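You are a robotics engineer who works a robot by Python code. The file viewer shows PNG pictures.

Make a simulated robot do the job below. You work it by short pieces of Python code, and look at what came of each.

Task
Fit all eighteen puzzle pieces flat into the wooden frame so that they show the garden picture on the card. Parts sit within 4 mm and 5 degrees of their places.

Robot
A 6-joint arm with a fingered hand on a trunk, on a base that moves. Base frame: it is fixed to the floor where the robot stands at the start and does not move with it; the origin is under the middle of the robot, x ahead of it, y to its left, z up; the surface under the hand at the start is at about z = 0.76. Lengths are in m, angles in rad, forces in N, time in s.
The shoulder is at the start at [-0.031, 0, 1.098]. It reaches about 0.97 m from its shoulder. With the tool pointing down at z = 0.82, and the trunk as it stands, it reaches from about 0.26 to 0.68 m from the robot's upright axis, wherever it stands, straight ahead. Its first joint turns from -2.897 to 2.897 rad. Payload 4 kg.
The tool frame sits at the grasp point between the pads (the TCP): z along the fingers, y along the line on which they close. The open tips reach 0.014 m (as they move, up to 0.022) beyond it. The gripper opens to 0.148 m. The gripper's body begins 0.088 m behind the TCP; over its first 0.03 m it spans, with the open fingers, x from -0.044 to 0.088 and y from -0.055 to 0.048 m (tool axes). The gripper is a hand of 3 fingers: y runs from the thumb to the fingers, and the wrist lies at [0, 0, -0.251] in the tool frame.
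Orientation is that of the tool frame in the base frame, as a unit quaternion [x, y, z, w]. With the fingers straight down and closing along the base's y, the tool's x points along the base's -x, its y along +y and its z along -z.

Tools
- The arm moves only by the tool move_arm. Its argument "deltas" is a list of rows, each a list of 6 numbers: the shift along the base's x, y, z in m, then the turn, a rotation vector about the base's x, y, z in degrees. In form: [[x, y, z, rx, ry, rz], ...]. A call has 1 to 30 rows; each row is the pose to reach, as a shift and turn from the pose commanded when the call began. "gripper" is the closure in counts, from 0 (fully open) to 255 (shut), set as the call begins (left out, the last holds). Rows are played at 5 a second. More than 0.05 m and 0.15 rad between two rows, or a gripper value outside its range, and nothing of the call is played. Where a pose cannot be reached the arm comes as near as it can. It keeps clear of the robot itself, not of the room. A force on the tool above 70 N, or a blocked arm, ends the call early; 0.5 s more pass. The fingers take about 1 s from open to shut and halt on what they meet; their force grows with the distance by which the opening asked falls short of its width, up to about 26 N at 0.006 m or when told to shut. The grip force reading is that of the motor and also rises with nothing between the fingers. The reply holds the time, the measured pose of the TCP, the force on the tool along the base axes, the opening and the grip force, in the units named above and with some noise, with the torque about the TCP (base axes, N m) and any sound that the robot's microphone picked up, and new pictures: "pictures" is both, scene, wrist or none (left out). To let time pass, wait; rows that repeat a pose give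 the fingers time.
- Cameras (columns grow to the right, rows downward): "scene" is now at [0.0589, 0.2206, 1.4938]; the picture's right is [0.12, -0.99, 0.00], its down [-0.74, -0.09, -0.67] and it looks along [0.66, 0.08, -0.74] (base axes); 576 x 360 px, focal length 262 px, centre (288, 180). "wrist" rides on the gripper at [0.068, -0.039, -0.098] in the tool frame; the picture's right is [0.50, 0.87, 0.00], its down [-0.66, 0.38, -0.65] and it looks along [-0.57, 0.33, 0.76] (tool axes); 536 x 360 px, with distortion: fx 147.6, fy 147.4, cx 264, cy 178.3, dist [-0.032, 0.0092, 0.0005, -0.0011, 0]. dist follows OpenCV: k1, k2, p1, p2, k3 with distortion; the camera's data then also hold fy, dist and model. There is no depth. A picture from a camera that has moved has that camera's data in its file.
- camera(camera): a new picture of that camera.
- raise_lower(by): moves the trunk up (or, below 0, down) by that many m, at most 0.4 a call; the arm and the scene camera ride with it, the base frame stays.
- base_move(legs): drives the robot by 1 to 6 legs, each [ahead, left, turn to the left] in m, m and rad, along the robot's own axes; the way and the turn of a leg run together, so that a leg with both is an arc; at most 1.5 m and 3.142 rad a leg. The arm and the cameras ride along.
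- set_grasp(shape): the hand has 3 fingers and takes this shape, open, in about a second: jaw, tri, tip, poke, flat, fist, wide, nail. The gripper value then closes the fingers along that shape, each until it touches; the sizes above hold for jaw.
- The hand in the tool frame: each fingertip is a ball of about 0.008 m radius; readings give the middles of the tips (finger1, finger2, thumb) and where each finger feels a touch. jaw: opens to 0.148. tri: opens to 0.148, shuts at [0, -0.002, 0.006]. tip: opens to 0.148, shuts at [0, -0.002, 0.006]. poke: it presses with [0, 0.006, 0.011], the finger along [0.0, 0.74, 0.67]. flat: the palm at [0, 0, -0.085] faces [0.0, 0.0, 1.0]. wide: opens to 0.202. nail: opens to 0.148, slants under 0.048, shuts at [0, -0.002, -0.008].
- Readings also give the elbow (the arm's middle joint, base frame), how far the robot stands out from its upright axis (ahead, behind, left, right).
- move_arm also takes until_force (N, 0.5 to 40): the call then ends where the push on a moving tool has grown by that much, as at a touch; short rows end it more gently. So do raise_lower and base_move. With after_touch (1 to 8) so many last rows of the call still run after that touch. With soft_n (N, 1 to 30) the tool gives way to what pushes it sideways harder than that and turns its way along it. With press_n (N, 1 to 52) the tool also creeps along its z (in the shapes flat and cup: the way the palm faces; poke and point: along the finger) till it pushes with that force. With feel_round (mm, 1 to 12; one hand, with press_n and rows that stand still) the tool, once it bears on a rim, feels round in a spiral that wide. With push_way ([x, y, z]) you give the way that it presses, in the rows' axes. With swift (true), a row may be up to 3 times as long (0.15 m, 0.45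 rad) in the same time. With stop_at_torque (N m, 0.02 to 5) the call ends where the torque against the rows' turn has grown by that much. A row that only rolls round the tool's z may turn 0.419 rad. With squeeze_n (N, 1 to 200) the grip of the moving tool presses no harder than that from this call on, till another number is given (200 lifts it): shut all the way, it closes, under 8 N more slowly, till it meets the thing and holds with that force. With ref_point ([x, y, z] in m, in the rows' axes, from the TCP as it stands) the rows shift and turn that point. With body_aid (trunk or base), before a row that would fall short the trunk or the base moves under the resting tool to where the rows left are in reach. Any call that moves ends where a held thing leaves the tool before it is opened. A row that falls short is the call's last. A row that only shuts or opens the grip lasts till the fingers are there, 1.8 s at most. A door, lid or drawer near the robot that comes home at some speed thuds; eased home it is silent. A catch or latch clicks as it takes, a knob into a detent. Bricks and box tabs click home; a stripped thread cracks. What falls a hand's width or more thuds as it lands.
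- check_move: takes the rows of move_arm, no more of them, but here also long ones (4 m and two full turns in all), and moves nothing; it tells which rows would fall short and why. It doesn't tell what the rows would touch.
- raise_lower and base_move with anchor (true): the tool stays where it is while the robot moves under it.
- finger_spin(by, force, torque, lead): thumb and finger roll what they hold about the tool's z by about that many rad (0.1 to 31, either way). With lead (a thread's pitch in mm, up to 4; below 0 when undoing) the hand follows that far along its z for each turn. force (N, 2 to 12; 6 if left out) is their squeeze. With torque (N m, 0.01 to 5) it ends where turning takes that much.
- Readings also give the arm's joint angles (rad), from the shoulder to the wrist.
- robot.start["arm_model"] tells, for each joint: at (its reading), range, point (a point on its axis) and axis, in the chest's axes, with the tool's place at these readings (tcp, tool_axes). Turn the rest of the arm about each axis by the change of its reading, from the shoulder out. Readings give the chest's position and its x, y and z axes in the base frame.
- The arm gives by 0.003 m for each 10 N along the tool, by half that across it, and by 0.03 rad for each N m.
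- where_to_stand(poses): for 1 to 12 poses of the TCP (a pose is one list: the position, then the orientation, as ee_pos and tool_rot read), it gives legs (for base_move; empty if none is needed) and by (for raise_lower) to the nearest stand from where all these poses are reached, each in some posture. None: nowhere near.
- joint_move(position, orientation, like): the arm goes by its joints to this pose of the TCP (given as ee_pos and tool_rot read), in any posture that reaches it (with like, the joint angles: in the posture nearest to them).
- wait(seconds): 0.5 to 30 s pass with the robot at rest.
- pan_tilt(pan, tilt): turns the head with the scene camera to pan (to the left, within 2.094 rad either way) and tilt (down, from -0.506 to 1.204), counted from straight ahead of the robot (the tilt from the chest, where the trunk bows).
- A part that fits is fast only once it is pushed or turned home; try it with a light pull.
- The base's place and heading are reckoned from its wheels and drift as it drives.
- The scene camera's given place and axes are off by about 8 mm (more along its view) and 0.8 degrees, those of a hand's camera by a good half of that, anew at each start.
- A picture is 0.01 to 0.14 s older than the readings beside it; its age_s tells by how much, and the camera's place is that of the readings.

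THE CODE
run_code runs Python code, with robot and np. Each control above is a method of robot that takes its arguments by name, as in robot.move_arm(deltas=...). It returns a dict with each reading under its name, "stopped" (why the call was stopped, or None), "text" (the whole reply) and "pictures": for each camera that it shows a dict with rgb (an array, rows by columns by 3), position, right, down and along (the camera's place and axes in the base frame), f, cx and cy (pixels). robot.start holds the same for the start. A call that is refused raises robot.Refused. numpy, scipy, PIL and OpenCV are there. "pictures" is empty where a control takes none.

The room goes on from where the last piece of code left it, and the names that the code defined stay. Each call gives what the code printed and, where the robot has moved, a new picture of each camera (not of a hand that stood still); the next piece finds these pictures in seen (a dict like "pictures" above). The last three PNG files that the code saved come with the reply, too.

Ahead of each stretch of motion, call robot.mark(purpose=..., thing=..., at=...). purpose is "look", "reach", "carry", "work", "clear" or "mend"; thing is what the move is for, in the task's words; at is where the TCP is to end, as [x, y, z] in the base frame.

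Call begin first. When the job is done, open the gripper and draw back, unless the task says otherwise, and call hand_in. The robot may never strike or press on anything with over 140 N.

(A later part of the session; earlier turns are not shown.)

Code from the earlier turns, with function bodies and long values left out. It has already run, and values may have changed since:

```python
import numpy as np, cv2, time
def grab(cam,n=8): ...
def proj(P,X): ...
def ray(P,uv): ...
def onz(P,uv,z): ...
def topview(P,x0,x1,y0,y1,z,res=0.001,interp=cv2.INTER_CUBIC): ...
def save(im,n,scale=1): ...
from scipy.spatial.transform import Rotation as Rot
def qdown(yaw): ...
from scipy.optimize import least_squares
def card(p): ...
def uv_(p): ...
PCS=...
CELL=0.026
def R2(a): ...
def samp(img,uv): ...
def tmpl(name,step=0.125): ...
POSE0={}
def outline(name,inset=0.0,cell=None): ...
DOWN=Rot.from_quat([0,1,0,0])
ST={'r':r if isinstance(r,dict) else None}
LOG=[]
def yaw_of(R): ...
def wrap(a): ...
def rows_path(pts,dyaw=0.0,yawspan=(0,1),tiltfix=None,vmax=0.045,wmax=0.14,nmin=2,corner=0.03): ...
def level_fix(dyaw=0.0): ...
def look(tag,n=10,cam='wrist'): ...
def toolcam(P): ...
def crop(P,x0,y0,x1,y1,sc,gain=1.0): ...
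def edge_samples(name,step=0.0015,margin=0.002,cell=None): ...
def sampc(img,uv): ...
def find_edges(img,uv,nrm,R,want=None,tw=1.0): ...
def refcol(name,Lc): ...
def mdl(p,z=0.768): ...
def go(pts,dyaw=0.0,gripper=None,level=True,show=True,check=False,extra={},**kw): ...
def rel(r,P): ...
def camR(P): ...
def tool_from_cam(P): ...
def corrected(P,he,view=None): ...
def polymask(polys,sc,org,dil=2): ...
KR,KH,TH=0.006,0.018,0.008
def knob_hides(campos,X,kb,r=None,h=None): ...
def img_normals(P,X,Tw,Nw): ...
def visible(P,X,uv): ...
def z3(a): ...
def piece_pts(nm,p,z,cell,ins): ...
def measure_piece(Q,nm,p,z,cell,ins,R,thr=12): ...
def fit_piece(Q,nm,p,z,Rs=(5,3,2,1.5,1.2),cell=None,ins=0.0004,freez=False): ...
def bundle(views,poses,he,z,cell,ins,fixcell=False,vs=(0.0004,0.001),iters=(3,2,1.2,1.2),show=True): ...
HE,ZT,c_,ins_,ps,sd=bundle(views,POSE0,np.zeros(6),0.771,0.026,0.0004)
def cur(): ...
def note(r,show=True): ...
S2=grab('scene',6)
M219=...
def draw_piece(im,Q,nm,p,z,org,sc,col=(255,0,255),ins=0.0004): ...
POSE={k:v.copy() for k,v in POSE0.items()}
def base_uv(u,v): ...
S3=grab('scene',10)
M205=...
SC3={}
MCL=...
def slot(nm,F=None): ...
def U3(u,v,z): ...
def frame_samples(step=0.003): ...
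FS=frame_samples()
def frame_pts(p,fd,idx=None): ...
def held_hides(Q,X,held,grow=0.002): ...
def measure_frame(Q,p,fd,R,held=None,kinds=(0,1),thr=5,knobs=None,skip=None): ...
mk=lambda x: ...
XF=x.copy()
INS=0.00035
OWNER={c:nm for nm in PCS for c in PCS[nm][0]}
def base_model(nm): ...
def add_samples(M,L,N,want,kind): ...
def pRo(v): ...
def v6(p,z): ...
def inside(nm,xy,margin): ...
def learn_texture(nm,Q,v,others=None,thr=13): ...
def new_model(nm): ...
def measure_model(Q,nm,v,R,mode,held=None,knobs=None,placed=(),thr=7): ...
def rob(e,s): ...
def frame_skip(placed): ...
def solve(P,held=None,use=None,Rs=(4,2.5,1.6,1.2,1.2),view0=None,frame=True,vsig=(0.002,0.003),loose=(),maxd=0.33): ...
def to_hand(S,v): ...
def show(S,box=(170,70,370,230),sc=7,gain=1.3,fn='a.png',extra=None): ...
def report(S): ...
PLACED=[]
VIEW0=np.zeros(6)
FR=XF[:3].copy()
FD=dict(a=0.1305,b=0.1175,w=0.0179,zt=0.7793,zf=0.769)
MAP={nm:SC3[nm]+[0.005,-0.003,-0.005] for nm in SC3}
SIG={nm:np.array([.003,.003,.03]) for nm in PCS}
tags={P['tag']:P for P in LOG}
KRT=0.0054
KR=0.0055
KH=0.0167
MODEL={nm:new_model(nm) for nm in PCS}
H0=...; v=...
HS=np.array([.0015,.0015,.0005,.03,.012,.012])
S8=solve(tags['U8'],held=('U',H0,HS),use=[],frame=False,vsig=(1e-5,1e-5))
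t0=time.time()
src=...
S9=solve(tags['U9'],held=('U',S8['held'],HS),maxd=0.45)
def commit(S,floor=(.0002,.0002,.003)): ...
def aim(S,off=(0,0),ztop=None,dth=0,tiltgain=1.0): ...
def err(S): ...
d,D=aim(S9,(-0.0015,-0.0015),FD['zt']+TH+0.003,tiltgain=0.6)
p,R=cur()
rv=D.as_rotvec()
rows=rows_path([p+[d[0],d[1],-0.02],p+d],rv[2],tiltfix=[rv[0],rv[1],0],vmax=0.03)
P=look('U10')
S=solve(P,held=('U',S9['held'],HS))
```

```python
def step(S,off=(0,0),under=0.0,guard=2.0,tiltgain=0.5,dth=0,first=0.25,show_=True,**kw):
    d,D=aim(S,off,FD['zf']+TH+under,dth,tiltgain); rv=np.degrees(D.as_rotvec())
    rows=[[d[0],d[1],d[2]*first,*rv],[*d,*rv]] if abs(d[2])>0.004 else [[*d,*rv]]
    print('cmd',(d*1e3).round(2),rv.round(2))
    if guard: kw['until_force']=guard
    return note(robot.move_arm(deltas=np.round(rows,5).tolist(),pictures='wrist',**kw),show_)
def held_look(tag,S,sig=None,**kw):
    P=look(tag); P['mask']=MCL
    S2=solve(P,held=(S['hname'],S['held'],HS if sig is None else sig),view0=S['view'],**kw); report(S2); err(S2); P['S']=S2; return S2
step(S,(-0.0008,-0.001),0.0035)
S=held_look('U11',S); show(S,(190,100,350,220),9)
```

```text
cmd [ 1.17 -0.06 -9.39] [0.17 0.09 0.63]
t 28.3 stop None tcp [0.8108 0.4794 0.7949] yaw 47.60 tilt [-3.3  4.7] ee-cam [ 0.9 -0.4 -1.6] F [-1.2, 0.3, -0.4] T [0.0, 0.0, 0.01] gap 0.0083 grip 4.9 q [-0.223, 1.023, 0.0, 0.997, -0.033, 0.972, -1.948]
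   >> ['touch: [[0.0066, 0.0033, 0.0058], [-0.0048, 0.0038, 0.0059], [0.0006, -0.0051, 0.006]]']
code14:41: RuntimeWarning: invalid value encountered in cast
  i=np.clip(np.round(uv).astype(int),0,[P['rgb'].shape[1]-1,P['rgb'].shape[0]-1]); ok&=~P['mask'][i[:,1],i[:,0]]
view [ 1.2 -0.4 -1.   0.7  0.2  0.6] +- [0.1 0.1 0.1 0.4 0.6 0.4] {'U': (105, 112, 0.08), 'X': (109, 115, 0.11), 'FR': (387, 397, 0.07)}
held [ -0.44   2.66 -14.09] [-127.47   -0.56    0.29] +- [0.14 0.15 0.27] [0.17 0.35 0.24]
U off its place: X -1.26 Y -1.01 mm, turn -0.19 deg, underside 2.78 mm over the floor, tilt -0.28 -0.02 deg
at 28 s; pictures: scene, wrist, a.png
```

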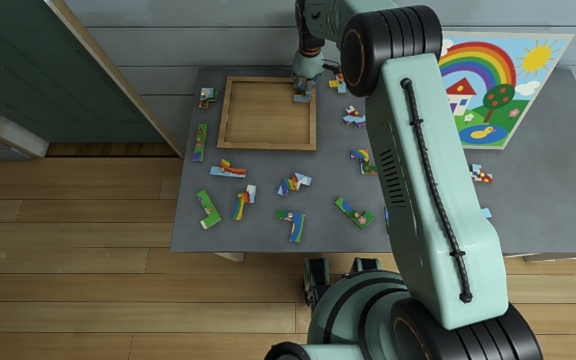

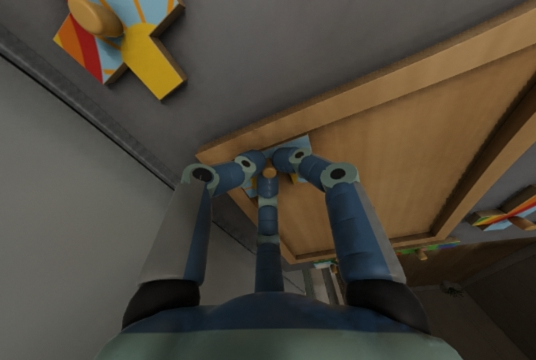

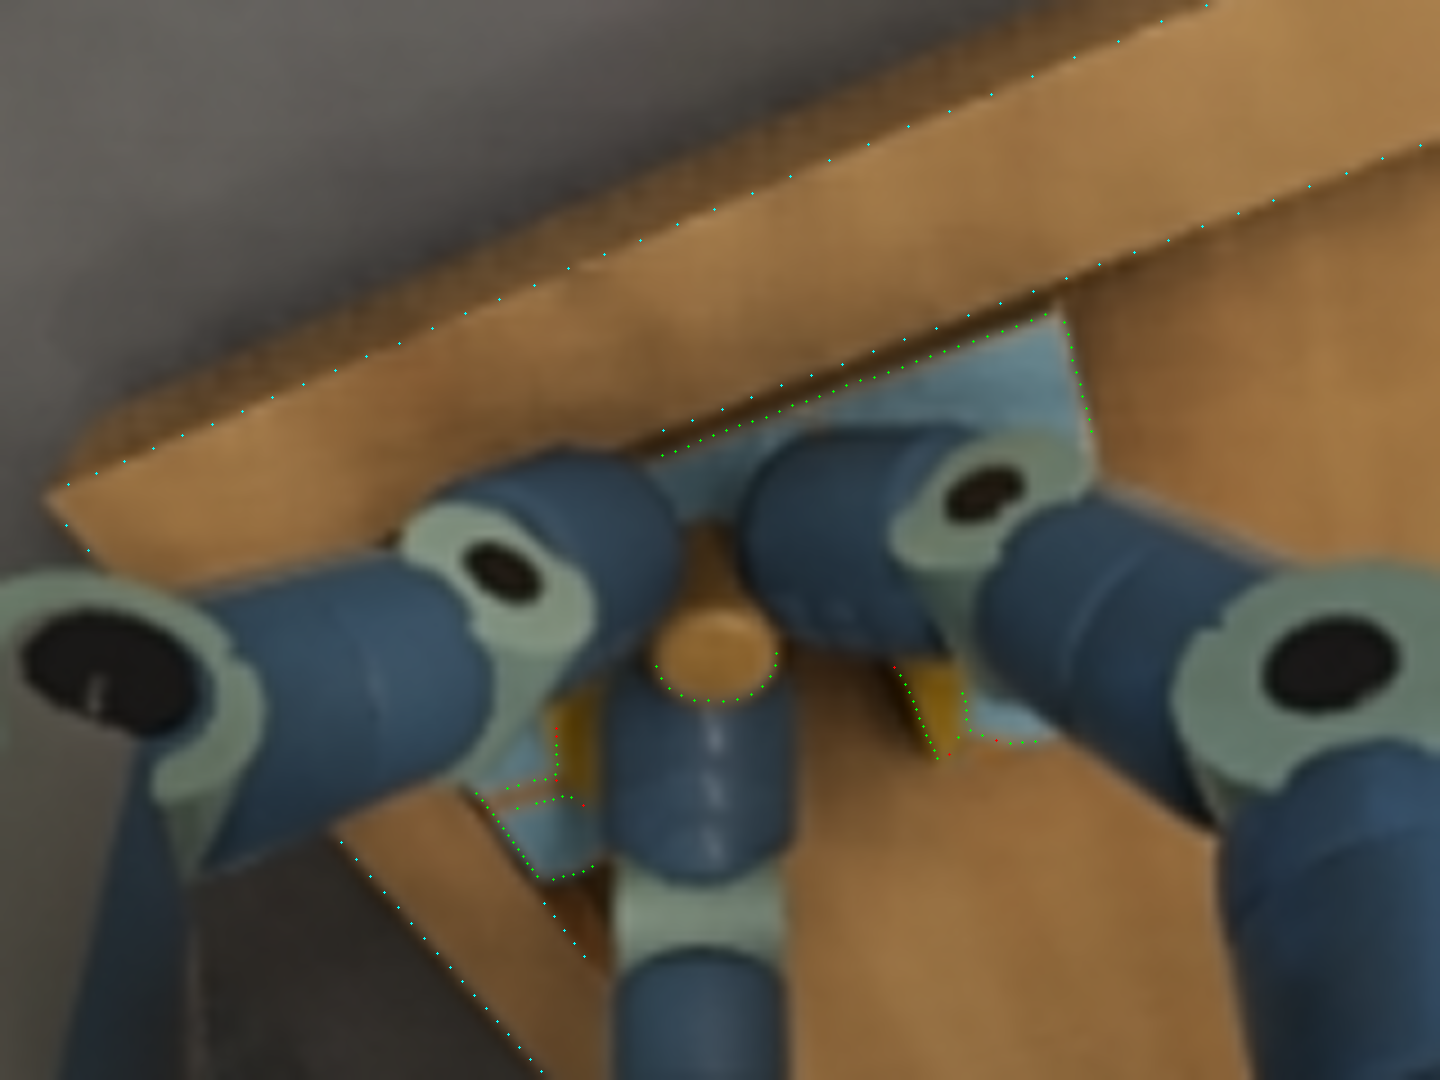

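```python
import warnings; warnings.filterwarnings('ignore')
def ba(Ss,fitframe=True,show_=True):
    """joint fit over solved pictures: mounting, views, lying pieces, frame"""
    keys=sorted({(m[1],S['Q'].get('epoch',{}).get(m[1],0)) for S in Ss for m in S['Ms'] if m[0]=='piece'})
    init={}
    for S in Ss:
        for m in S['Ms']:
            if m[0]=='piece': init[(m[1],S['Q'].get('epoch',{}).get(m[1],0))]=S['pieces'][m[1]]
    x0=np.r_[HE,FR,FD['a'],FD['b'],FD['w'],FD['zt'],np.concatenate([init[k] for k in keys]),np.concatenate([S['view'] for S in Ss])]; o=13+3*len(keys)
    def parts(x):
        fd=dict(a=x[9],b=x[10],w=x[11],zt=x[12],zf=FD['zf']); out=[]
        for j,S in enumerate(Ss):
            Q=corrected(S['raw'],x[:6],x[o+6*j:o+6*j+6])
            for kind,n,a,i,tg,nr in S['Ms']:
                if kind=='held': continue
                if kind=='frame': X=frame_pts(x[6:9],fd,i)
                else:
                    a=13+3*keys.index((n,S['Q'].get('epoch',{}).get(n,0))); L=MODEL[n]['L'][i]; X=np.c_[L[:,:2]@R2(x[a+2]).T+x[a:a+2],L[:,2]+S['zz'][n]]
                out.append(((proj(Q,X)-tg)*nr).sum(1))
        return np.concatenate(out)
    def f(x):
        v=x[o:].reshape(-1,6)
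        return np.r_[rob(parts(x),0.2)/0.4,(x[:6]-HE)/[.0007,.0007,1e-5,.002,.002,.003],(v[:,:3]/0.0008).ravel(),(v[:,3:]/0.002).ravel(),(x[9]-x[10]-0.013)/0.001]
    r_=least_squares(f,x0,x_scale=1e-3,max_nfev=15); x=r_.x; sd=np.sqrt(np.diag(np.linalg.pinv(r_.jac.T@r_.jac)))
    if show_:
        print('he',(x[:6]*1e3).round(2),(sd[:6]*1e3).round(2)); print('frame',x[6:9].round(5),'a,b,w,zt',(x[9:13]*1e3).round(2),(sd[9:13]*1e3).round(2),'med',np.median(np.abs(parts(x))).round(3)); print((x[o:].reshape(-1,6)*1e3).round(1))
    return x,keys,o
tags={P['tag']:P for P in LOG}; tags['U10']['S']=solve(tags['U10'],held=('U',S9['held'],HS)); tags['U9']['S']=S9
Ss=[]
for t in('U9','U10','U11'): tags[t]['S']['raw']=tags[t]; Ss.append(tags[t]['S'])
x,keys,o=ba(Ss)
```

```text
he [-2.1   0.17  0.1  -5.64 -7.2   7.18] [0.7  0.7  0.01 1.05 1.66 2.09]
frame [ 0.71289  0.57963 -1.39214] a,b,w,zt [129.78 117.28  17.83 779.68] [0.49 0.42 0.07 0.53] med 0.078
[[-0.3  0.1  0.1 -1.  -0.4 -1.1]
 [-0.4  0.4 -1.1  0.6  2.3  1.3]
 [ 0.7 -0.5 -0.9  0.4 -0.8 -0.1]]
at 28 s; pictures: none, as the robot has not moved
```

```python
d,D=aim(S,(-0.0001,-0.0001),FD['zf']+TH+0.0001,0,0.0); rv=np.degrees(D.as_rotvec()); print(d*1e3,rv)
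note(robot.move_arm(deltas=[[d[0],d[1],0,*rv],[*d,*rv]],until_force=2.0,pictures='wrist'))
S=held_look('U12',S); show(S,(190,100,350,220),9)
```

```text
[ 1.11287843 -0.96751047 -2.68270313] [0.         0.         0.19240399]
t 29.5 stop stopped in row 2: the force on the tool changed by as much as was asked; the commanded pose now lies on the row's line, as far along as the tool got tcp [0.813  0.4752 0.7926] yaw 48.11 tilt [-3.3  4.3] ee-cam [-0.2  1.6  1. ] F [0.6, -0.1, -0.2] T [0.02, 0.0, 0.0] gap 0.0083 grip 4.9 q [-0.222, 1.025, 0.0, 0.993, -0.033, 0.972, -1.958]
   >> ['touch: [[0.0058, 0.0022, 0.0052], [-0.0053, 0.0028, 0.0063], [0.0008, -0.005, 0.0061]]', "stopped in row 2: the force on the tool changed by as much as was asked; the commanded pose now lies on the row's line, as far along as the tool got"]
view [ 0.1  2.2 -0.1  1.   0.1  0.6] +- [0.1 0.1 0.1 0.4 0.6 0.5] {'U': (102, 113, 0.09), 'X': (110, 115, 0.1), 'FR': (369, 382, 0.07)}
held [ -0.03   3.12 -13.98] [-127.86   -0.74    0.03] +- [0.14 0.15 0.29] [0.18 0.37 0.26]
U off its place: X -0.13 Y -0.35 mm, turn -0.07 deg, underside 1.57 mm over the floor, tilt -0.22 -0.33 deg
at 29 s; pictures: scene, wrist, a.png
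```

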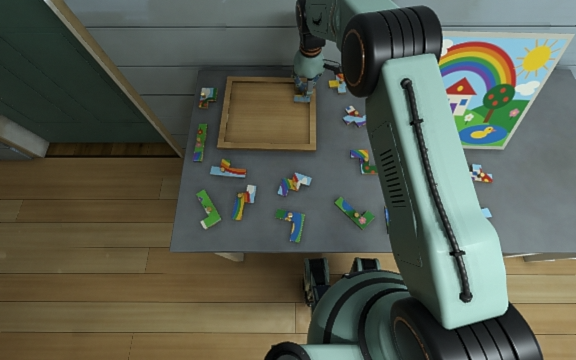

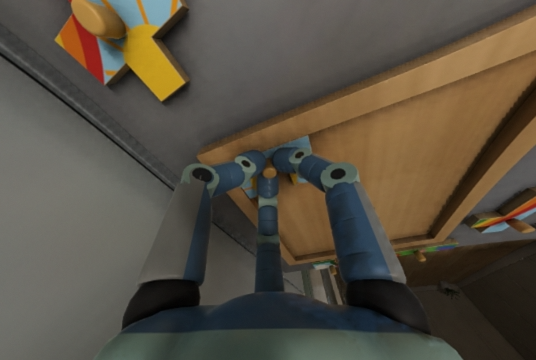

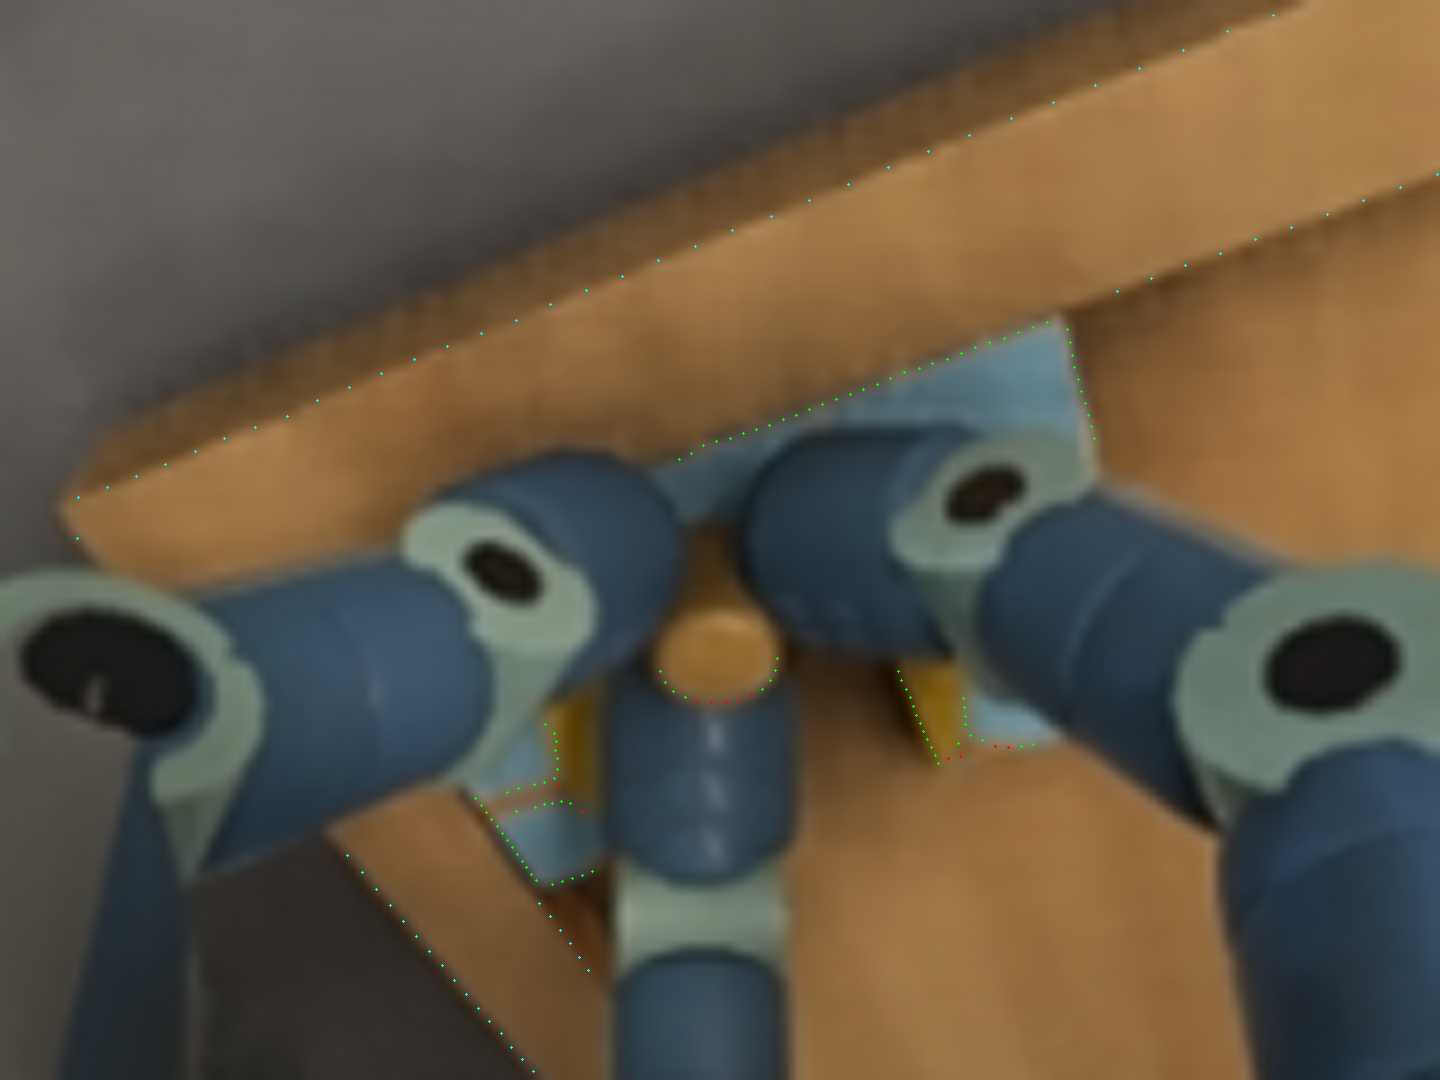

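```python
robot.mark(purpose="clear",thing="puzzle piece with the sun",at=[0.812,0.478,0.84])
r=note(robot.move_arm(deltas=[[0,0,0,0,0,0]],gripper=220,pictures='wrist')); print(r['fingertips'])
P=look('U13'); P['mask']=M219
PLACED=['U']; MAP['U']=np.r_[S['hw'][:2],S['hw'][3]]; SIG['U']=np.array([.001,.001,.02])
S=solve(P,view0=S['view']); report(S); P['S']=S
def offs(S=None,names=None):
    for n in (names or PLACED):
        q=MAP[n] if S is None or n not in S['pieces'] else S['pieces'][n]; sl=slot(n); e=R2(-sl[2])@(q[:2]-sl[:2])*1e3
        print('  %s X %.2f Y %.2f turn %.2f'%(n,e[0],e[1],np.degrees(wrap(q[2]-sl[2]))),'' if S is None or n not in S['stat'] else (S['stat'][n],(S['psd'][n]*[1e3,1e3,57.3]).round(2)))
offs(S); show(S,(190,100,350,220),9)
```

```text
t 30.5 stop None tcp [0.813  0.4752 0.7927] yaw 48.10 tilt [-3.4  4. ] ee-cam [-0.3  1.5  1. ] F [0.0, 0.2, 0.7] T [0.0, -0.02, -0.01] gap 0.0187 grip 0.1 q [-0.222, 1.025, 0.0, 0.995, -0.033, 0.972, -1.958]
   >> ['mean force: [0.14, 0.12, 0.76]']
[[0.0151, 0.0086, 0.0057], [-0.014, 0.0082, 0.0066], [0.0003, -0.016, 0.0062]]
view [ 0.   2.1 -0.1  1.   0.3  0.6] +- [0.1 0.1 0.1 0.4 0.6 0.5] {'X': (111, 115, 0.11), 'U': (61, 96, 0.26), 'FR': (378, 389, 0.07)}
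  U X -1.32 Y -0.03 turn 0.27 ((61, 96, 0.26), array([0.17, 0.15, 0.23]))
at 30 s; pictures: scene, wrist, a.png
```

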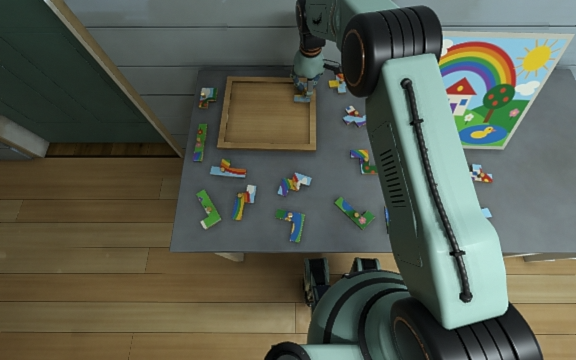

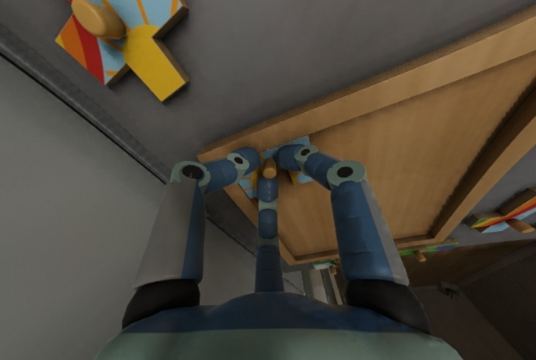

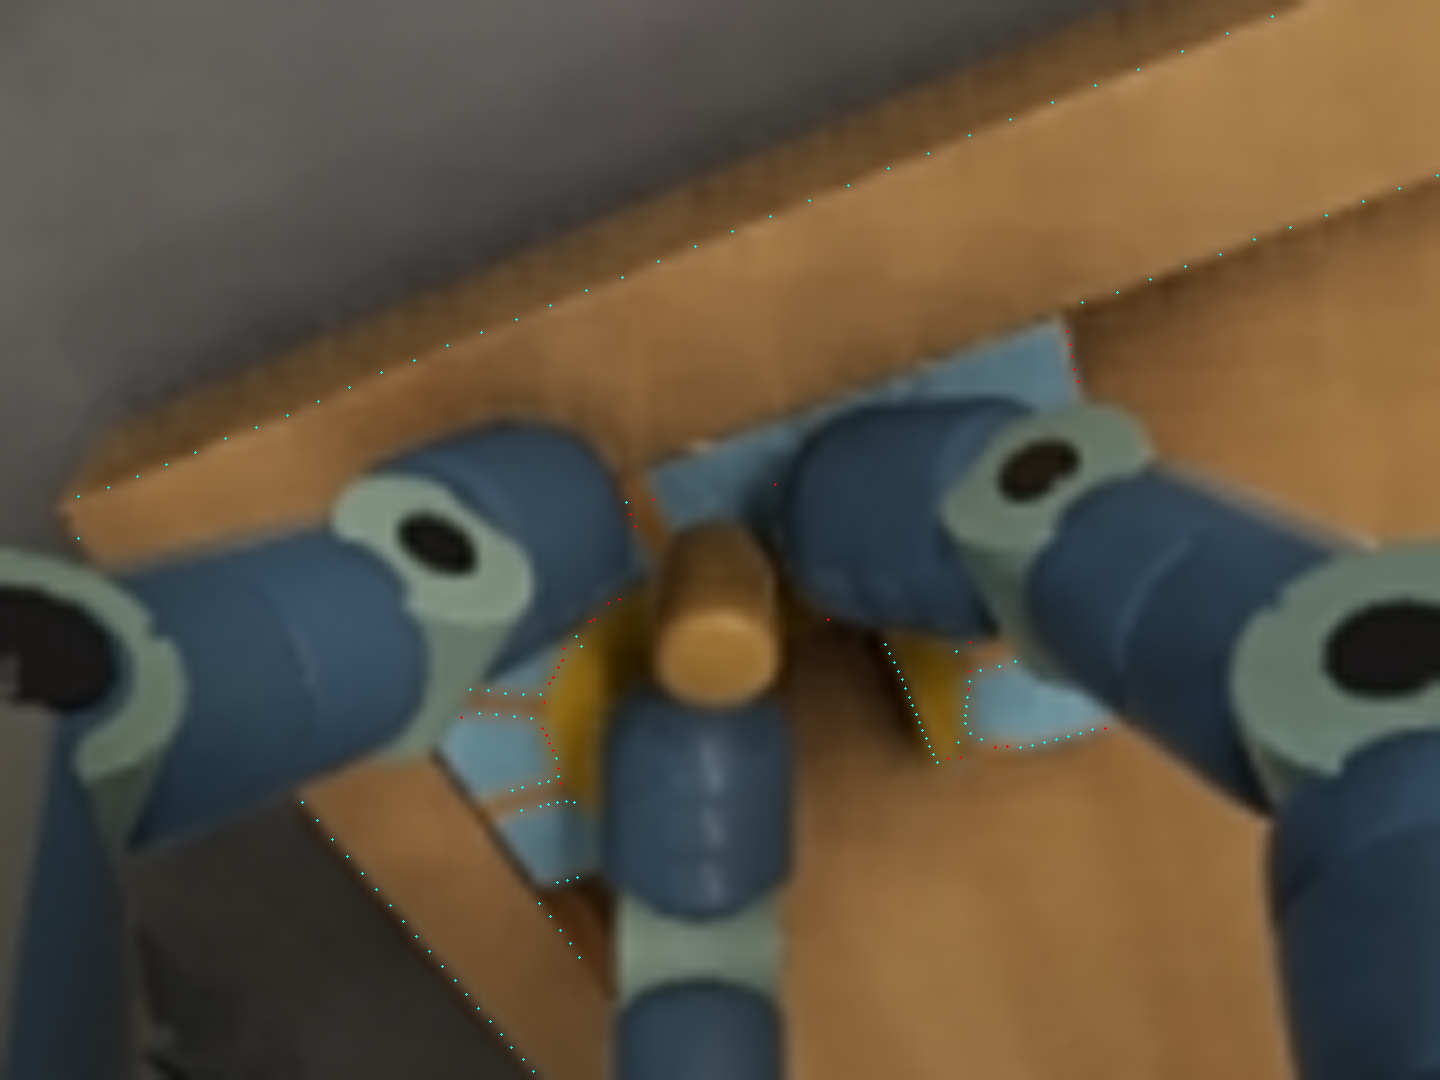

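```python
tags={P['tag']:P for P in LOG}
Sx=tags['U9']['S']; Q=Sx['Q']; q=Sx['pieces']['X']
M=MODEL['X']; k=M['kind']==0; Nw=z3(M['N'][k,:2]@R2(q[2]).T); Tw=z3(M['T'][k,:2]@R2(q[2]).T); XY=M['L'][k,:2]@R2(q[2]).T+q[:2]
face=((XY-Q['position'][:2])*Nw[:,:2]).sum(1)>0.03
for Qs,Ss_ in[(Q,Sx),(tags['U10']['S']['Q'],tags['U10']['S'])]:
    q=Ss_['pieces']['X']; XY=M['L'][k,:2]@R2(q[2]).T+q[:2]; face=((XY-Qs['position'][:2])*Nw[:,:2]).sum(1)>0.03
    prof=[]
    for dz in np.arange(-0.002,0.0135,0.0005):
        X=np.c_[XY,np.full(len(XY),ZT-dz)]; uv=proj(Qs,X); ok=face&visible(Qs,X,uv)&(uv[:,1]>12); c=np.median(sampc(Qs['rgb'],uv[ok]),0); prof.append((round(dz*1e3,1),int(c[0]),int(c[0]-c[2])))
    print(prof)
save(crop(tags['U10'],60,0,200,105,10,1.6),'a.png')
Sf=solve(tags['U13'],held=('U',tags['U12']['S']['held'],np.array([.002,.002,.002,.03,.001,.001])),view0=S['view']); report(Sf); err(Sf); print(Sf['hw'])
```

```text
[(np.float64(-2.0), 132, 32), (np.float64(-1.5), 128, 37), (np.float64(-1.0), 125, 41), (np.float64(-0.5), 119, 45), (np.float64(0.0), 109, 43), (np.float64(0.5), 98, 41), (np.float64(1.0), 89, 40), (np.float64(1.5), 83, 42), (np.float64(2.0), 78, 44), (np.float64(2.5), 75, 42), (np.float64(3.0), 74, 43), (np.float64(3.5), 74, 42), (np.float64(4.0), 74, 40), (np.float64(4.5), 74, 39), (np.float64(5.0), 74, 38), (np.float64(5.5), 74, 37), (np.float64(6.0), 73, 36), (np.float64(6.5), 72, 34), (np.float64(7.0), 71, 33), (np.float64(7.5), 70, 31), (np.float64(8.0), 68, 29), (np.float64(8.5), 66, 27), (np.float64(9.0), 64, 24), (np.float64(9.5), 60, 21), (np.float64(10.0), 58, 19), (np.float64(10.5), 56, 16), (np.float64(11.0), 54, 13), (np.float64(11.5), 54, 12), (np.float64(12.0), 55, 11), (np.float64(12.5), 56, 10), (np.float64(13.0), 56, 10)]
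[(np.float64(-2.0), 162, 100), (np.float64(-1.5), 155, 90), (np.float64(-1.0), 140, 72), (np.float64(-0.5), 119, 57), (np.float64(0.0), 96, 41), (np.float64(0.5), 76, 31), (np.float64(1.0), 61, 29), (np.float64(1.5), 54, 30), (np.float64(2.0), 49, 28), (np.float64(2.5), 49, 28), (np.float64(3.0), 48, 26), (np.float64(3.5), 48, 25), (np.float64(4.0), 48, 24), (np.float64(4.5), 48, 24), (np.float64(5.0), 47, 24), (np.float64(5.5), 46, 24), (np.float64(6.0), 45, 22), (np.float64(6.5), 44, 21), (np.float64(7.0), 42, 20), (np.float64(7.5), 41, 19), (np.float64(8.0), 39, 17), (np.float64(8.5), 36, 14), (np.float64(9.0), 35, 14), (np.float64(9.5), 32, 12), (np.float64(10.0), 28, 9), (np.float64(10.5), 26, 7), (np.float64(11.0), 25, 6), (np.float64(11.5), 24, 6), (np.float64(12.0), 25, 5), (np.float64(12.5), 25, 4), (np.float64(13.0), 28, 6)]
view [ 0.   2.1 -0.1  1.   0.1  0.6] +- [0.1 0.1 0.1 0.4 0.6 0.5] {'U': (133, 162, 0.13), 'X': (111, 115, 0.1), 'FR': (378, 389, 0.07)}
held [ -0.01   3.09 -13.96] [-127.87   -0.74    0.04] +- [0.16 0.11 0.22] [0.14 0.06 0.06]
U off its place: X -0.04 Y -0.36 mm, turn -0.09 deg, underside 1.65 mm over the floor, tilt -0.23 -0.32 deg
[ 0.81063872  0.47939911  0.77865404 -1.39170176 -0.00396373 -0.00562526]
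at 30 s; pictures: a.png
```

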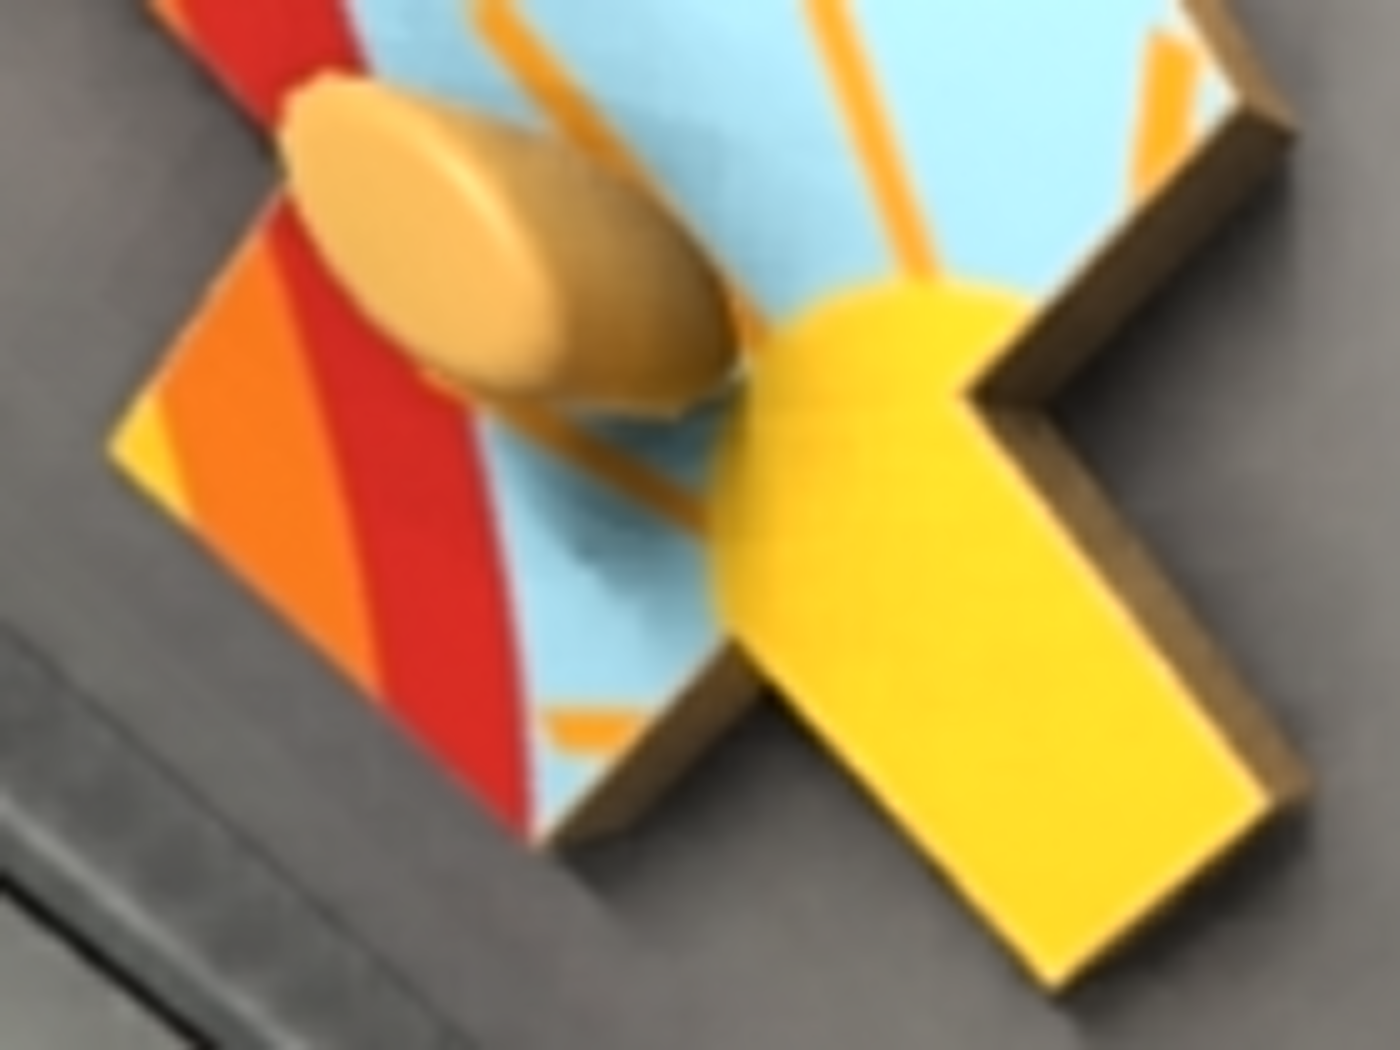

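```python
TH=0.010; FD['zf']=0.7688
src=src.replace('NOTHING',''); 
def held_hides(Q,X,held,grow=0.0018):
    if held is None: return np.zeros(len(X),bool)
    nm,Rp,o=held; c=Rp.T@(Q['position']-o); x=(X-o)@Rp; out=np.zeros(len(X),bool); cells,k,_=PCS[nm]
    cc=np.array([(c_-k[1],k[0]-r) for r,c_ in cells])*CELL
    for zz in(0,-0.005,-0.010):
        t=(zz-c[2])/(x[:,2]-c[2]); h=(c+t[:,None]*(x-c))[:,:2]
        out|=(t<1.02)&(np.abs(h[:,None]-cc[None]).max(2).min(1)<CELL/2+grow)
    return out
S=solve(tags['U13'],view0=S['view']); report(S); offs(S); commit(S); tags['U13']['S']=S
def dark_line(Q,a,b,n=30,R=7):
    a=np.array(a,float); b=np.array(b,float); d=(b-a)/np.linalg.norm(b-a); nr=np.array([-d[1],d[0]]); pts=a+np.linspace(0,1,n)[:,None]*(b-a); o=np.arange(-R,R,0.2)
    pr=sampc(Q['rgb'],pts[:,None]+o[None,:,None]*nr).sum(-1); return pts+o[pr.argmin(1)][:,None]*nr
obs=[(tags['U9']['S']['Q'],(5,47),(170,182),0,4),(tags['U13']['S']['Q'],(5,52),(170,178),0,6),(tags['U10']['S']['Q'],(5,46),(170,180),0,6),(tags['U9']['S']['Q'],(5,265),(130,288),1,6),(S3,(330,65.5),(410,65.7),0,2),(S3,(170,27),(320,26.8),1,2)]
L_=[(Q,dark_line(Q,a,b,R=R),g) for Q,a,b,g,R in obs]
def f(x):
    e=[]; nn=np.array([np.cos(x[1]),np.sin(x[1]),0])
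    for Q,pts,g in L_:
        r=ray(Q,pts); t=(x[0]-Q['position']@nn)/(r@nn); e.append((Q['position'][2]+t*r[:,2]-x[2+g])*(0.25 if Q is S3 else 1))
    return np.concatenate(e)*1e3
r_=least_squares(f,[1.0,0.206,0.76,0.9],loss='cauchy',f_scale=0.5); print(r_.x,np.degrees(r_.x[1]),r_.fun.reshape(len(obs),-1).mean(1).round(2),r_.fun.reshape(len(obs),-1).std(1).round(2))
WN=np.array([np.cos(r_.x[1]),np.sin(r_.x[1])]); WD=r_.x[0]
for n in('X','Pb','Pa'): print(n,'to wall',WD-MAP[n][:2]@WN)
for n in('U','X','Ya','W','Na'): print('slot',n,'to wall',WD-slot(n)[:2]@WN)
X=onz(tags['U10']['S']['Q'],np.array([[130,50+0]])+np.array([[2,450],[300,722]])/6,0.761); print('table back edge to wall',WD-X[:,:2]@WN)
save(tags['U13']['rgb'][0:330,0:300]*2,'a.png',3)
```

```text
view [ 0.   2.1 -0.1  1.   0.3  0.7] +- [0.1 0.1 0.1 0.4 0.5 0.5] {'X': (111, 115, 0.11), 'U': (78, 97, 0.16), 'FR': (378, 389, 0.07)}
  U X 0.32 Y -0.25 turn 0.23 ((78, 97, 0.16), array([0.15, 0.13, 0.19]))
[1.00322201 0.21148297 0.77908153 0.91929361] 12.117081414617385 [ 0.03 -1.28  0.29  0.01 -1.71 -0.07] [0.12 1.19 0.11 0.16 0.62 0.3 ]
X to wall 0.06713426551318324
Pb to wall 0.041062156742970535
Pa to wall 0.12920715471742872
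slot U to wall 0.10965363346444501
slot X to wall 0.10805168873281623
slot Ya to wall 0.08046208455926773
slot W to wall 0.10324585453792978
slot Na to wall 0.10404682690374423
table back edge to wall [0.00068201 0.00136554]
at 30 s; pictures: a.png
```

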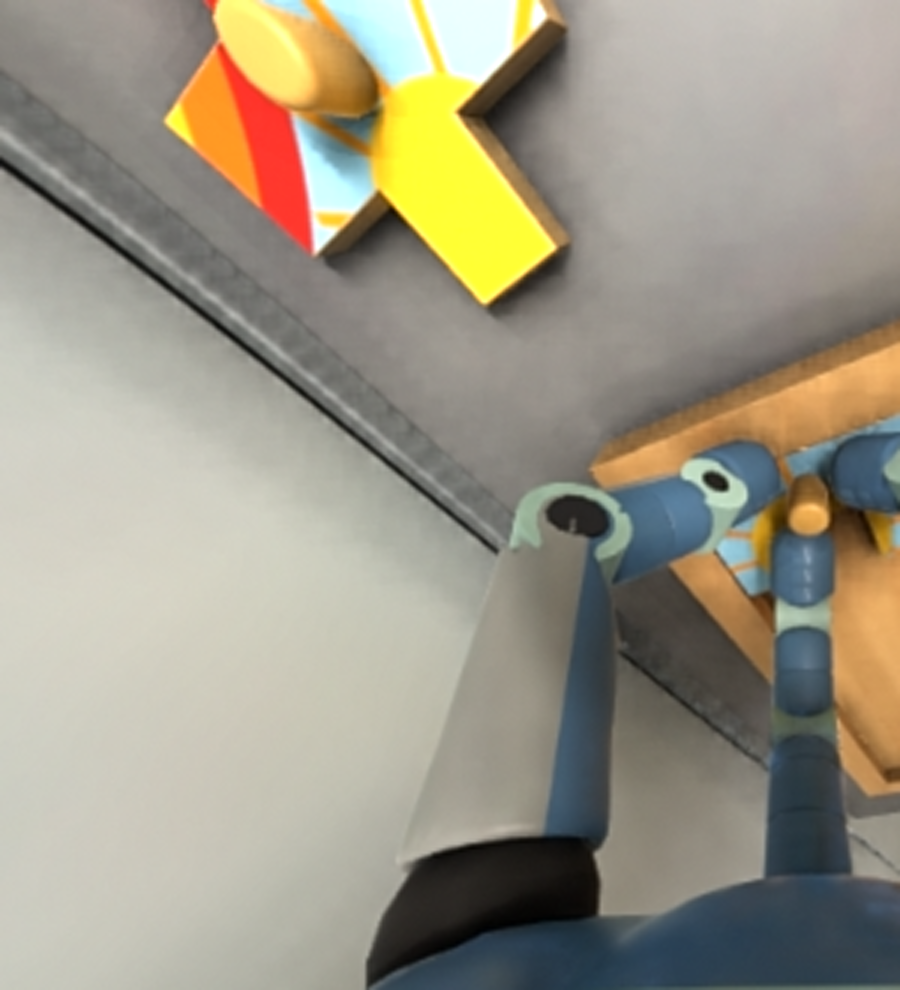

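```python
def ring(im,P,c,r,org,sc,col,ax=(0,0,1)):
    ax=np.array(ax,float); e1=np.cross(ax,[0.3,0.5,0.1]); e1/=np.linalg.norm(e1); e2=np.cross(ax,e1); a=np.linspace(0,6.29,50)
    cv2.polylines(im,[np.int32((proj(P,c+r*(np.outer(np.cos(a),e1)+np.outer(np.sin(a),e2)))+.5-org)*sc)],True,col,1)
S4=grab('scene',6)
for P,tcp,box,fn in[(S2,np.array([0.5597,-0.308,0.7963]),(420,0,576,130),'a.png'),(S4,np.array([0.8125,0.477,0.7927]),(270,0,400,115),'b.png')]:
    im=crop(P,*box,9,1.8)
    for h,r,col in[(0.04,0.066,(255,0,0)),(0.10,0.05,(255,255,0)),(0.15,0.035,(0,255,0)),(0.2,0.04,(0,255,255)),(0.251,0.05,(255,0,255))]: ring(im,P,tcp+[0,0,h],r,np.array(box[:2]),9,col)
    save(im,fn)
for t in('U1','U2','U3b','U9','U10','U13'):
    st=tags[t]['state']; p=np.array(st['ee_pos']); b=st['robot x, y, heading']; l=R2(-b[2])@(p[:2]-b[:2]); print(t,l.round(3),st['stands out'],round(st['stands out'][0]-l[0],3),round(st['stands out'][3]+l[1],3),'yaw',np.degrees(yaw_of(Rot.from_quat(st['tool_rot']))-b[2]).round(),st['finger_gap'])
```

```text
U1 [ 0.545 -0.288] [0.605, 0.293, 0.334, 0.345] 0.06 0.057 yaw -70.0 0.0353
U2 [ 0.555 -0.303] [0.624, 0.293, 0.335, 0.369] 0.069 0.066 yaw -132.0 0.0363
U3b [ 0.557 -0.308] [0.619, 0.293, 0.334, 0.368] 0.062 0.06 yaw -132.0 0.0209
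U9 [0.552 0.148] [0.607, 0.293, 0.334, 0.26] 0.055 0.408 yaw 36.0 0.0079
U10 [0.618 0.148] [0.671, 0.293, 0.334, 0.26] 0.053 0.408 yaw 35.0 0.0083
U13 [0.619 0.146] [0.672, 0.293, 0.334, 0.26] 0.053 0.406 yaw 36.0 0.0187
at 30 s; pictures: a.png, b.png
```

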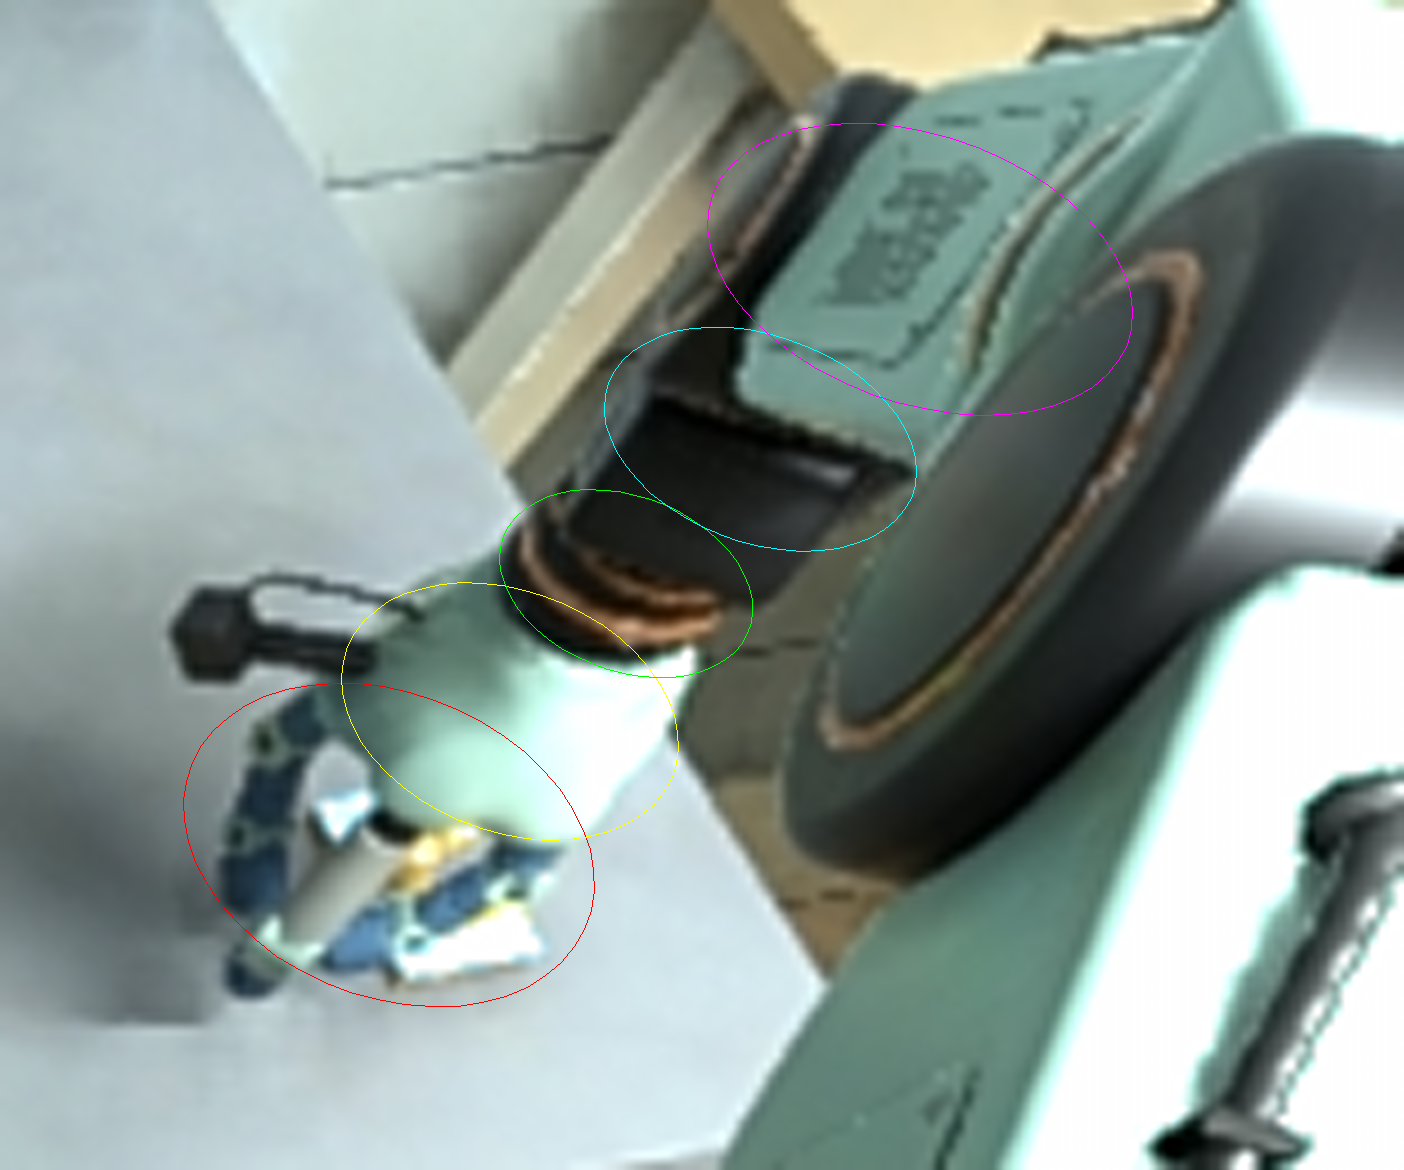

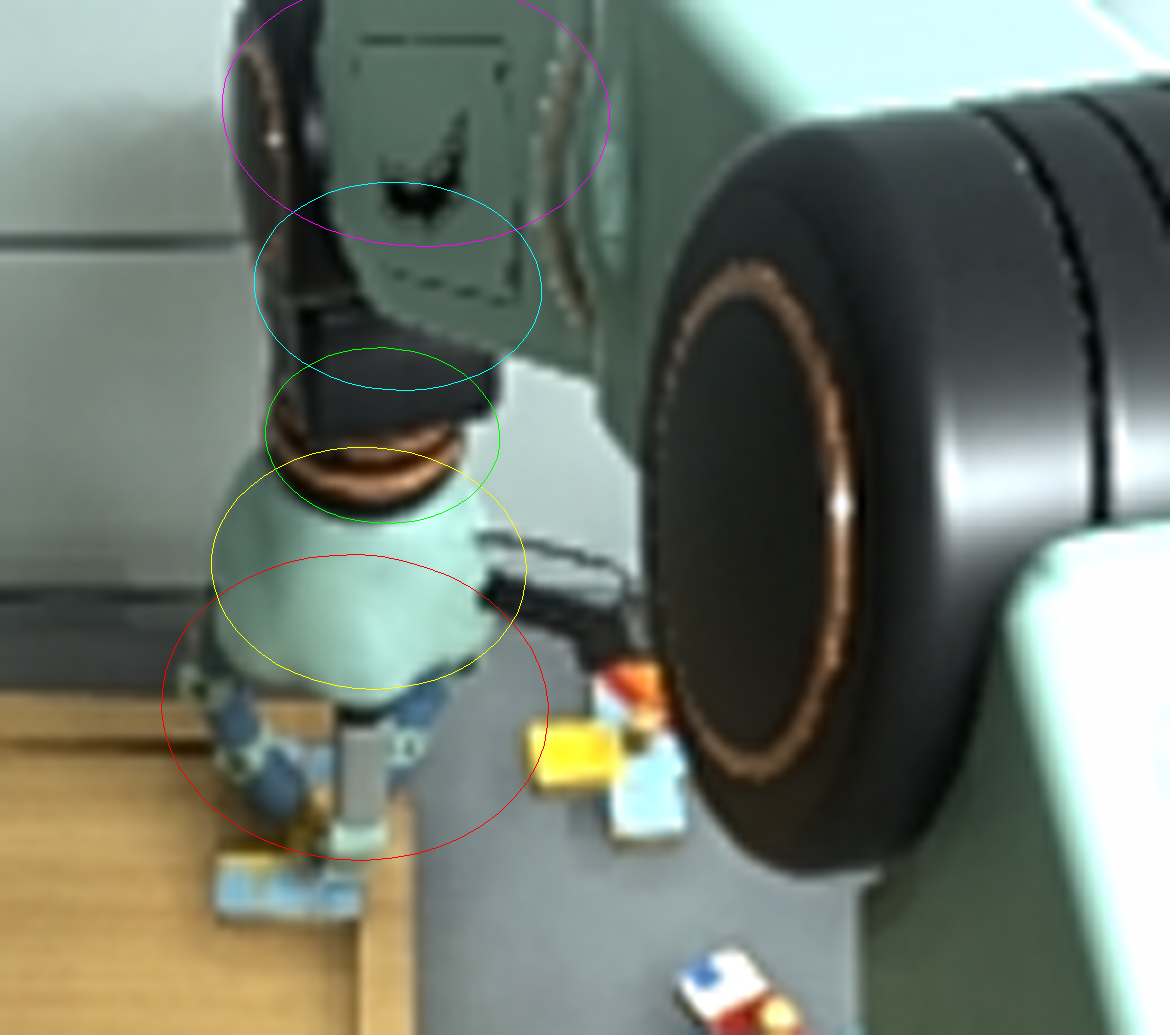

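```python
WD=1.000
EST=dict(p=S['tcp'].copy(),R=S['Rt'])
def cur(): return EST['p'].copy(),EST['R']
def adopt(S): EST['p']=S['tcp'].copy(); EST['R']=S['Rt']
def play(rows,show_=True,**kw):
    rows=np.round(rows,5).tolist(); r=robot.move_arm(deltas=rows,pictures='wrist',**kw); ST['r']=r; ST['P']=r['pictures']['wrist']
    p,R=tool_from_cam(ST['P']); l=np.array(rows[-1])
    if r['stopped'] is None: EST['p']=EST['p']+l[:3]; EST['R']=Rot.from_rotvec(np.radians(l[3:]))*EST['R']
    else: EST['p'],EST['R']=p,R
    extra=[l for l in r['text'].split('\n') if l.split(':')[0] not in ('clock','ee_pos','tool_rot','ft_force','wrist_torque','finger_gap','grip_force','shape','fingertips','joint angles','elbow','trunk travel left (down, up)','robot x, y, heading','stands out','chest position','chest axes','head pan, tilt',"joints allow a turn about the tool's z of",'touch')]
    if show_: print('t',r['clock'],'tcp',p.round(4),'aim-read',((EST['p']-p)*1e3).round(1),'yaw %.1f'%np.degrees(yaw_of(R)),'F',r['ft_force'],'gap',r['finger_gap'],'grip',r['grip_force'],'touches',len(r.get('touch') or []) if 'touch' in r else 0,'q7',r['joint angles'][6],extra or '')
    return r
def run(rows,**kw):
    assert len(rows)<=30,len(rows)
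    t=robot.check_move(deltas=rows)['text']
    if not t.startswith('every row'): print(t); raise RuntimeError('not in reach')
    return play(rows,**kw)
OPEN=210; MOP=M205|M219
def cam_az(R=None): return wrap(yaw_of(R or cur()[1])-np.radians(150))
def shoulder(): 
    r=ST['r']; return np.array(r['chest position'])+np.array(r['chest axes'])[0]*0.03
def gamma(alpha,xy):
    d=np.asarray(xy)[:2]-shoulder()[:2]; return (np.degrees(alpha-np.arctan2(d[1],d[0]))+61)%360-61
def turn_for(alpha,xy):
    """turn of the hand that ends with the camera at azimuth alpha over xy, within the last joint's range"""
    p,R=cur(); sh=shoulder(); b=lambda q:np.arctan2(q[1]-sh[1],q[0]-sh[0])
    return np.radians(gamma(alpha,xy)-gamma(cam_az(R),p))+b(xy)-b(p)
def table_look(tag,nm,mask=None,Rs=(7,4,2.5,1.6,1.2,1.2),learn=True):
    P=look(tag); P['mask']=MOP if mask is None else mask; P['epoch']={n:int(n in PLACED) for n in PCS}
    v0=np.r_[np.clip(EST['p']-tool_from_cam(P)[0],-.003,.003)*0.5,0,0,0]
    S=solve(P,view0=v0,Rs=Rs,vsig=(0.0015,0.003)); S['raw']=P; P['S']=S; report(S); commit(S); adopt(S)
    if nm:
        MAP[nm]=S['pieces'][nm].copy(); v=v6(MAP[nm],ZT); S['inhand']=to_hand(S,v)
        print(nm,'at',MAP[nm][:2].round(4),np.degrees(MAP[nm][2]).round(1),'knob in tool',(S['Rt'].inv().apply(v[:3]-S['tcp'])*1e3).round(1))
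    return S
def approach(nm,alpha,via=(),zc=0.84,zh=0.812,yawspan=(0.12,0.92),corner=0.03):
    p,R=cur(); k=MAP[nm]; dy=turn_for(np.radians(alpha),k)
    pts=[[p[0],p[1],zc]]+[list(v) for v in via]+[[k[0],k[1],zc],[k[0],k[1],zh]]
    rows=rows_path(pts,dy,yawspan,level_fix(dy),vmax=0.045,wmax=0.145,corner=corner,nmin=6); print('rows',len(rows),'turn %.0f'%np.degrees(dy))
    robot.mark(purpose="reach",thing=LABEL[nm],at=[float(k[0]),float(k[1]),0.7875])
    run(rows,gripper=OPEN)
    return table_look(nm+'h',nm)
LABEL={n:'puzzle piece (%s)'%t for n,t in dict(I='I, left edge with flowers',W='W, top left corner',Na='N, cloud and rainbow',Ya='Y, top of the rainbow',X='X, sun and rainbow',U='U, sun',Za='Z, rainbow and tree',Pa='P, cloud and hill',Fa='F, left of the rainbow',Fb='F, roof and sky',Yb='Y, house',La='L, lawn with flowers',Pb='P, lawn and path',T='T, path and house',Zb='Z, tree trunk',Lb='L, right edge with flower',V='V, pond',Nb='N, duck').items()}
SA=approach('X',-108)
show(SA,(110,40,430,260),5,gain=1.6); offs(SA); print(ST['r']['stands out'])
```

```text
rows 6 turn -6
t 32.1 tcp [0.8768 0.373  0.8116] aim-read [ 0.6 -0.4  0.4] yaw 41.8 F [-0.3, -0.7, -0.1] gap 0.0267 grip 0.0 touches 0 q7 -2.04 
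view [-0.4  0.1 -0.5 -0.7  1.5  1.8] +- [0.2 0.1 0.2 0.5 0.7 0.5] {'X': (111, 115, 0.06), 'Fb': (77, 95, 0.14), 'Pb': (14, 16, 0.04), 'U': (76, 91, 0.17), 'FR': (408, 422, 0.07)}
X at [0.8771 0.3729] 105.7 knob in tool [-0.4 -0.8 40.3]
  U X 0.10 Y -0.24 turn 0.33 ((76, 91, 0.17), array([0.17, 0.19, 0.29]))
[0.708, 0.293, 0.334, 0.26]
at 32 s; pictures: scene, wrist, a.png
```

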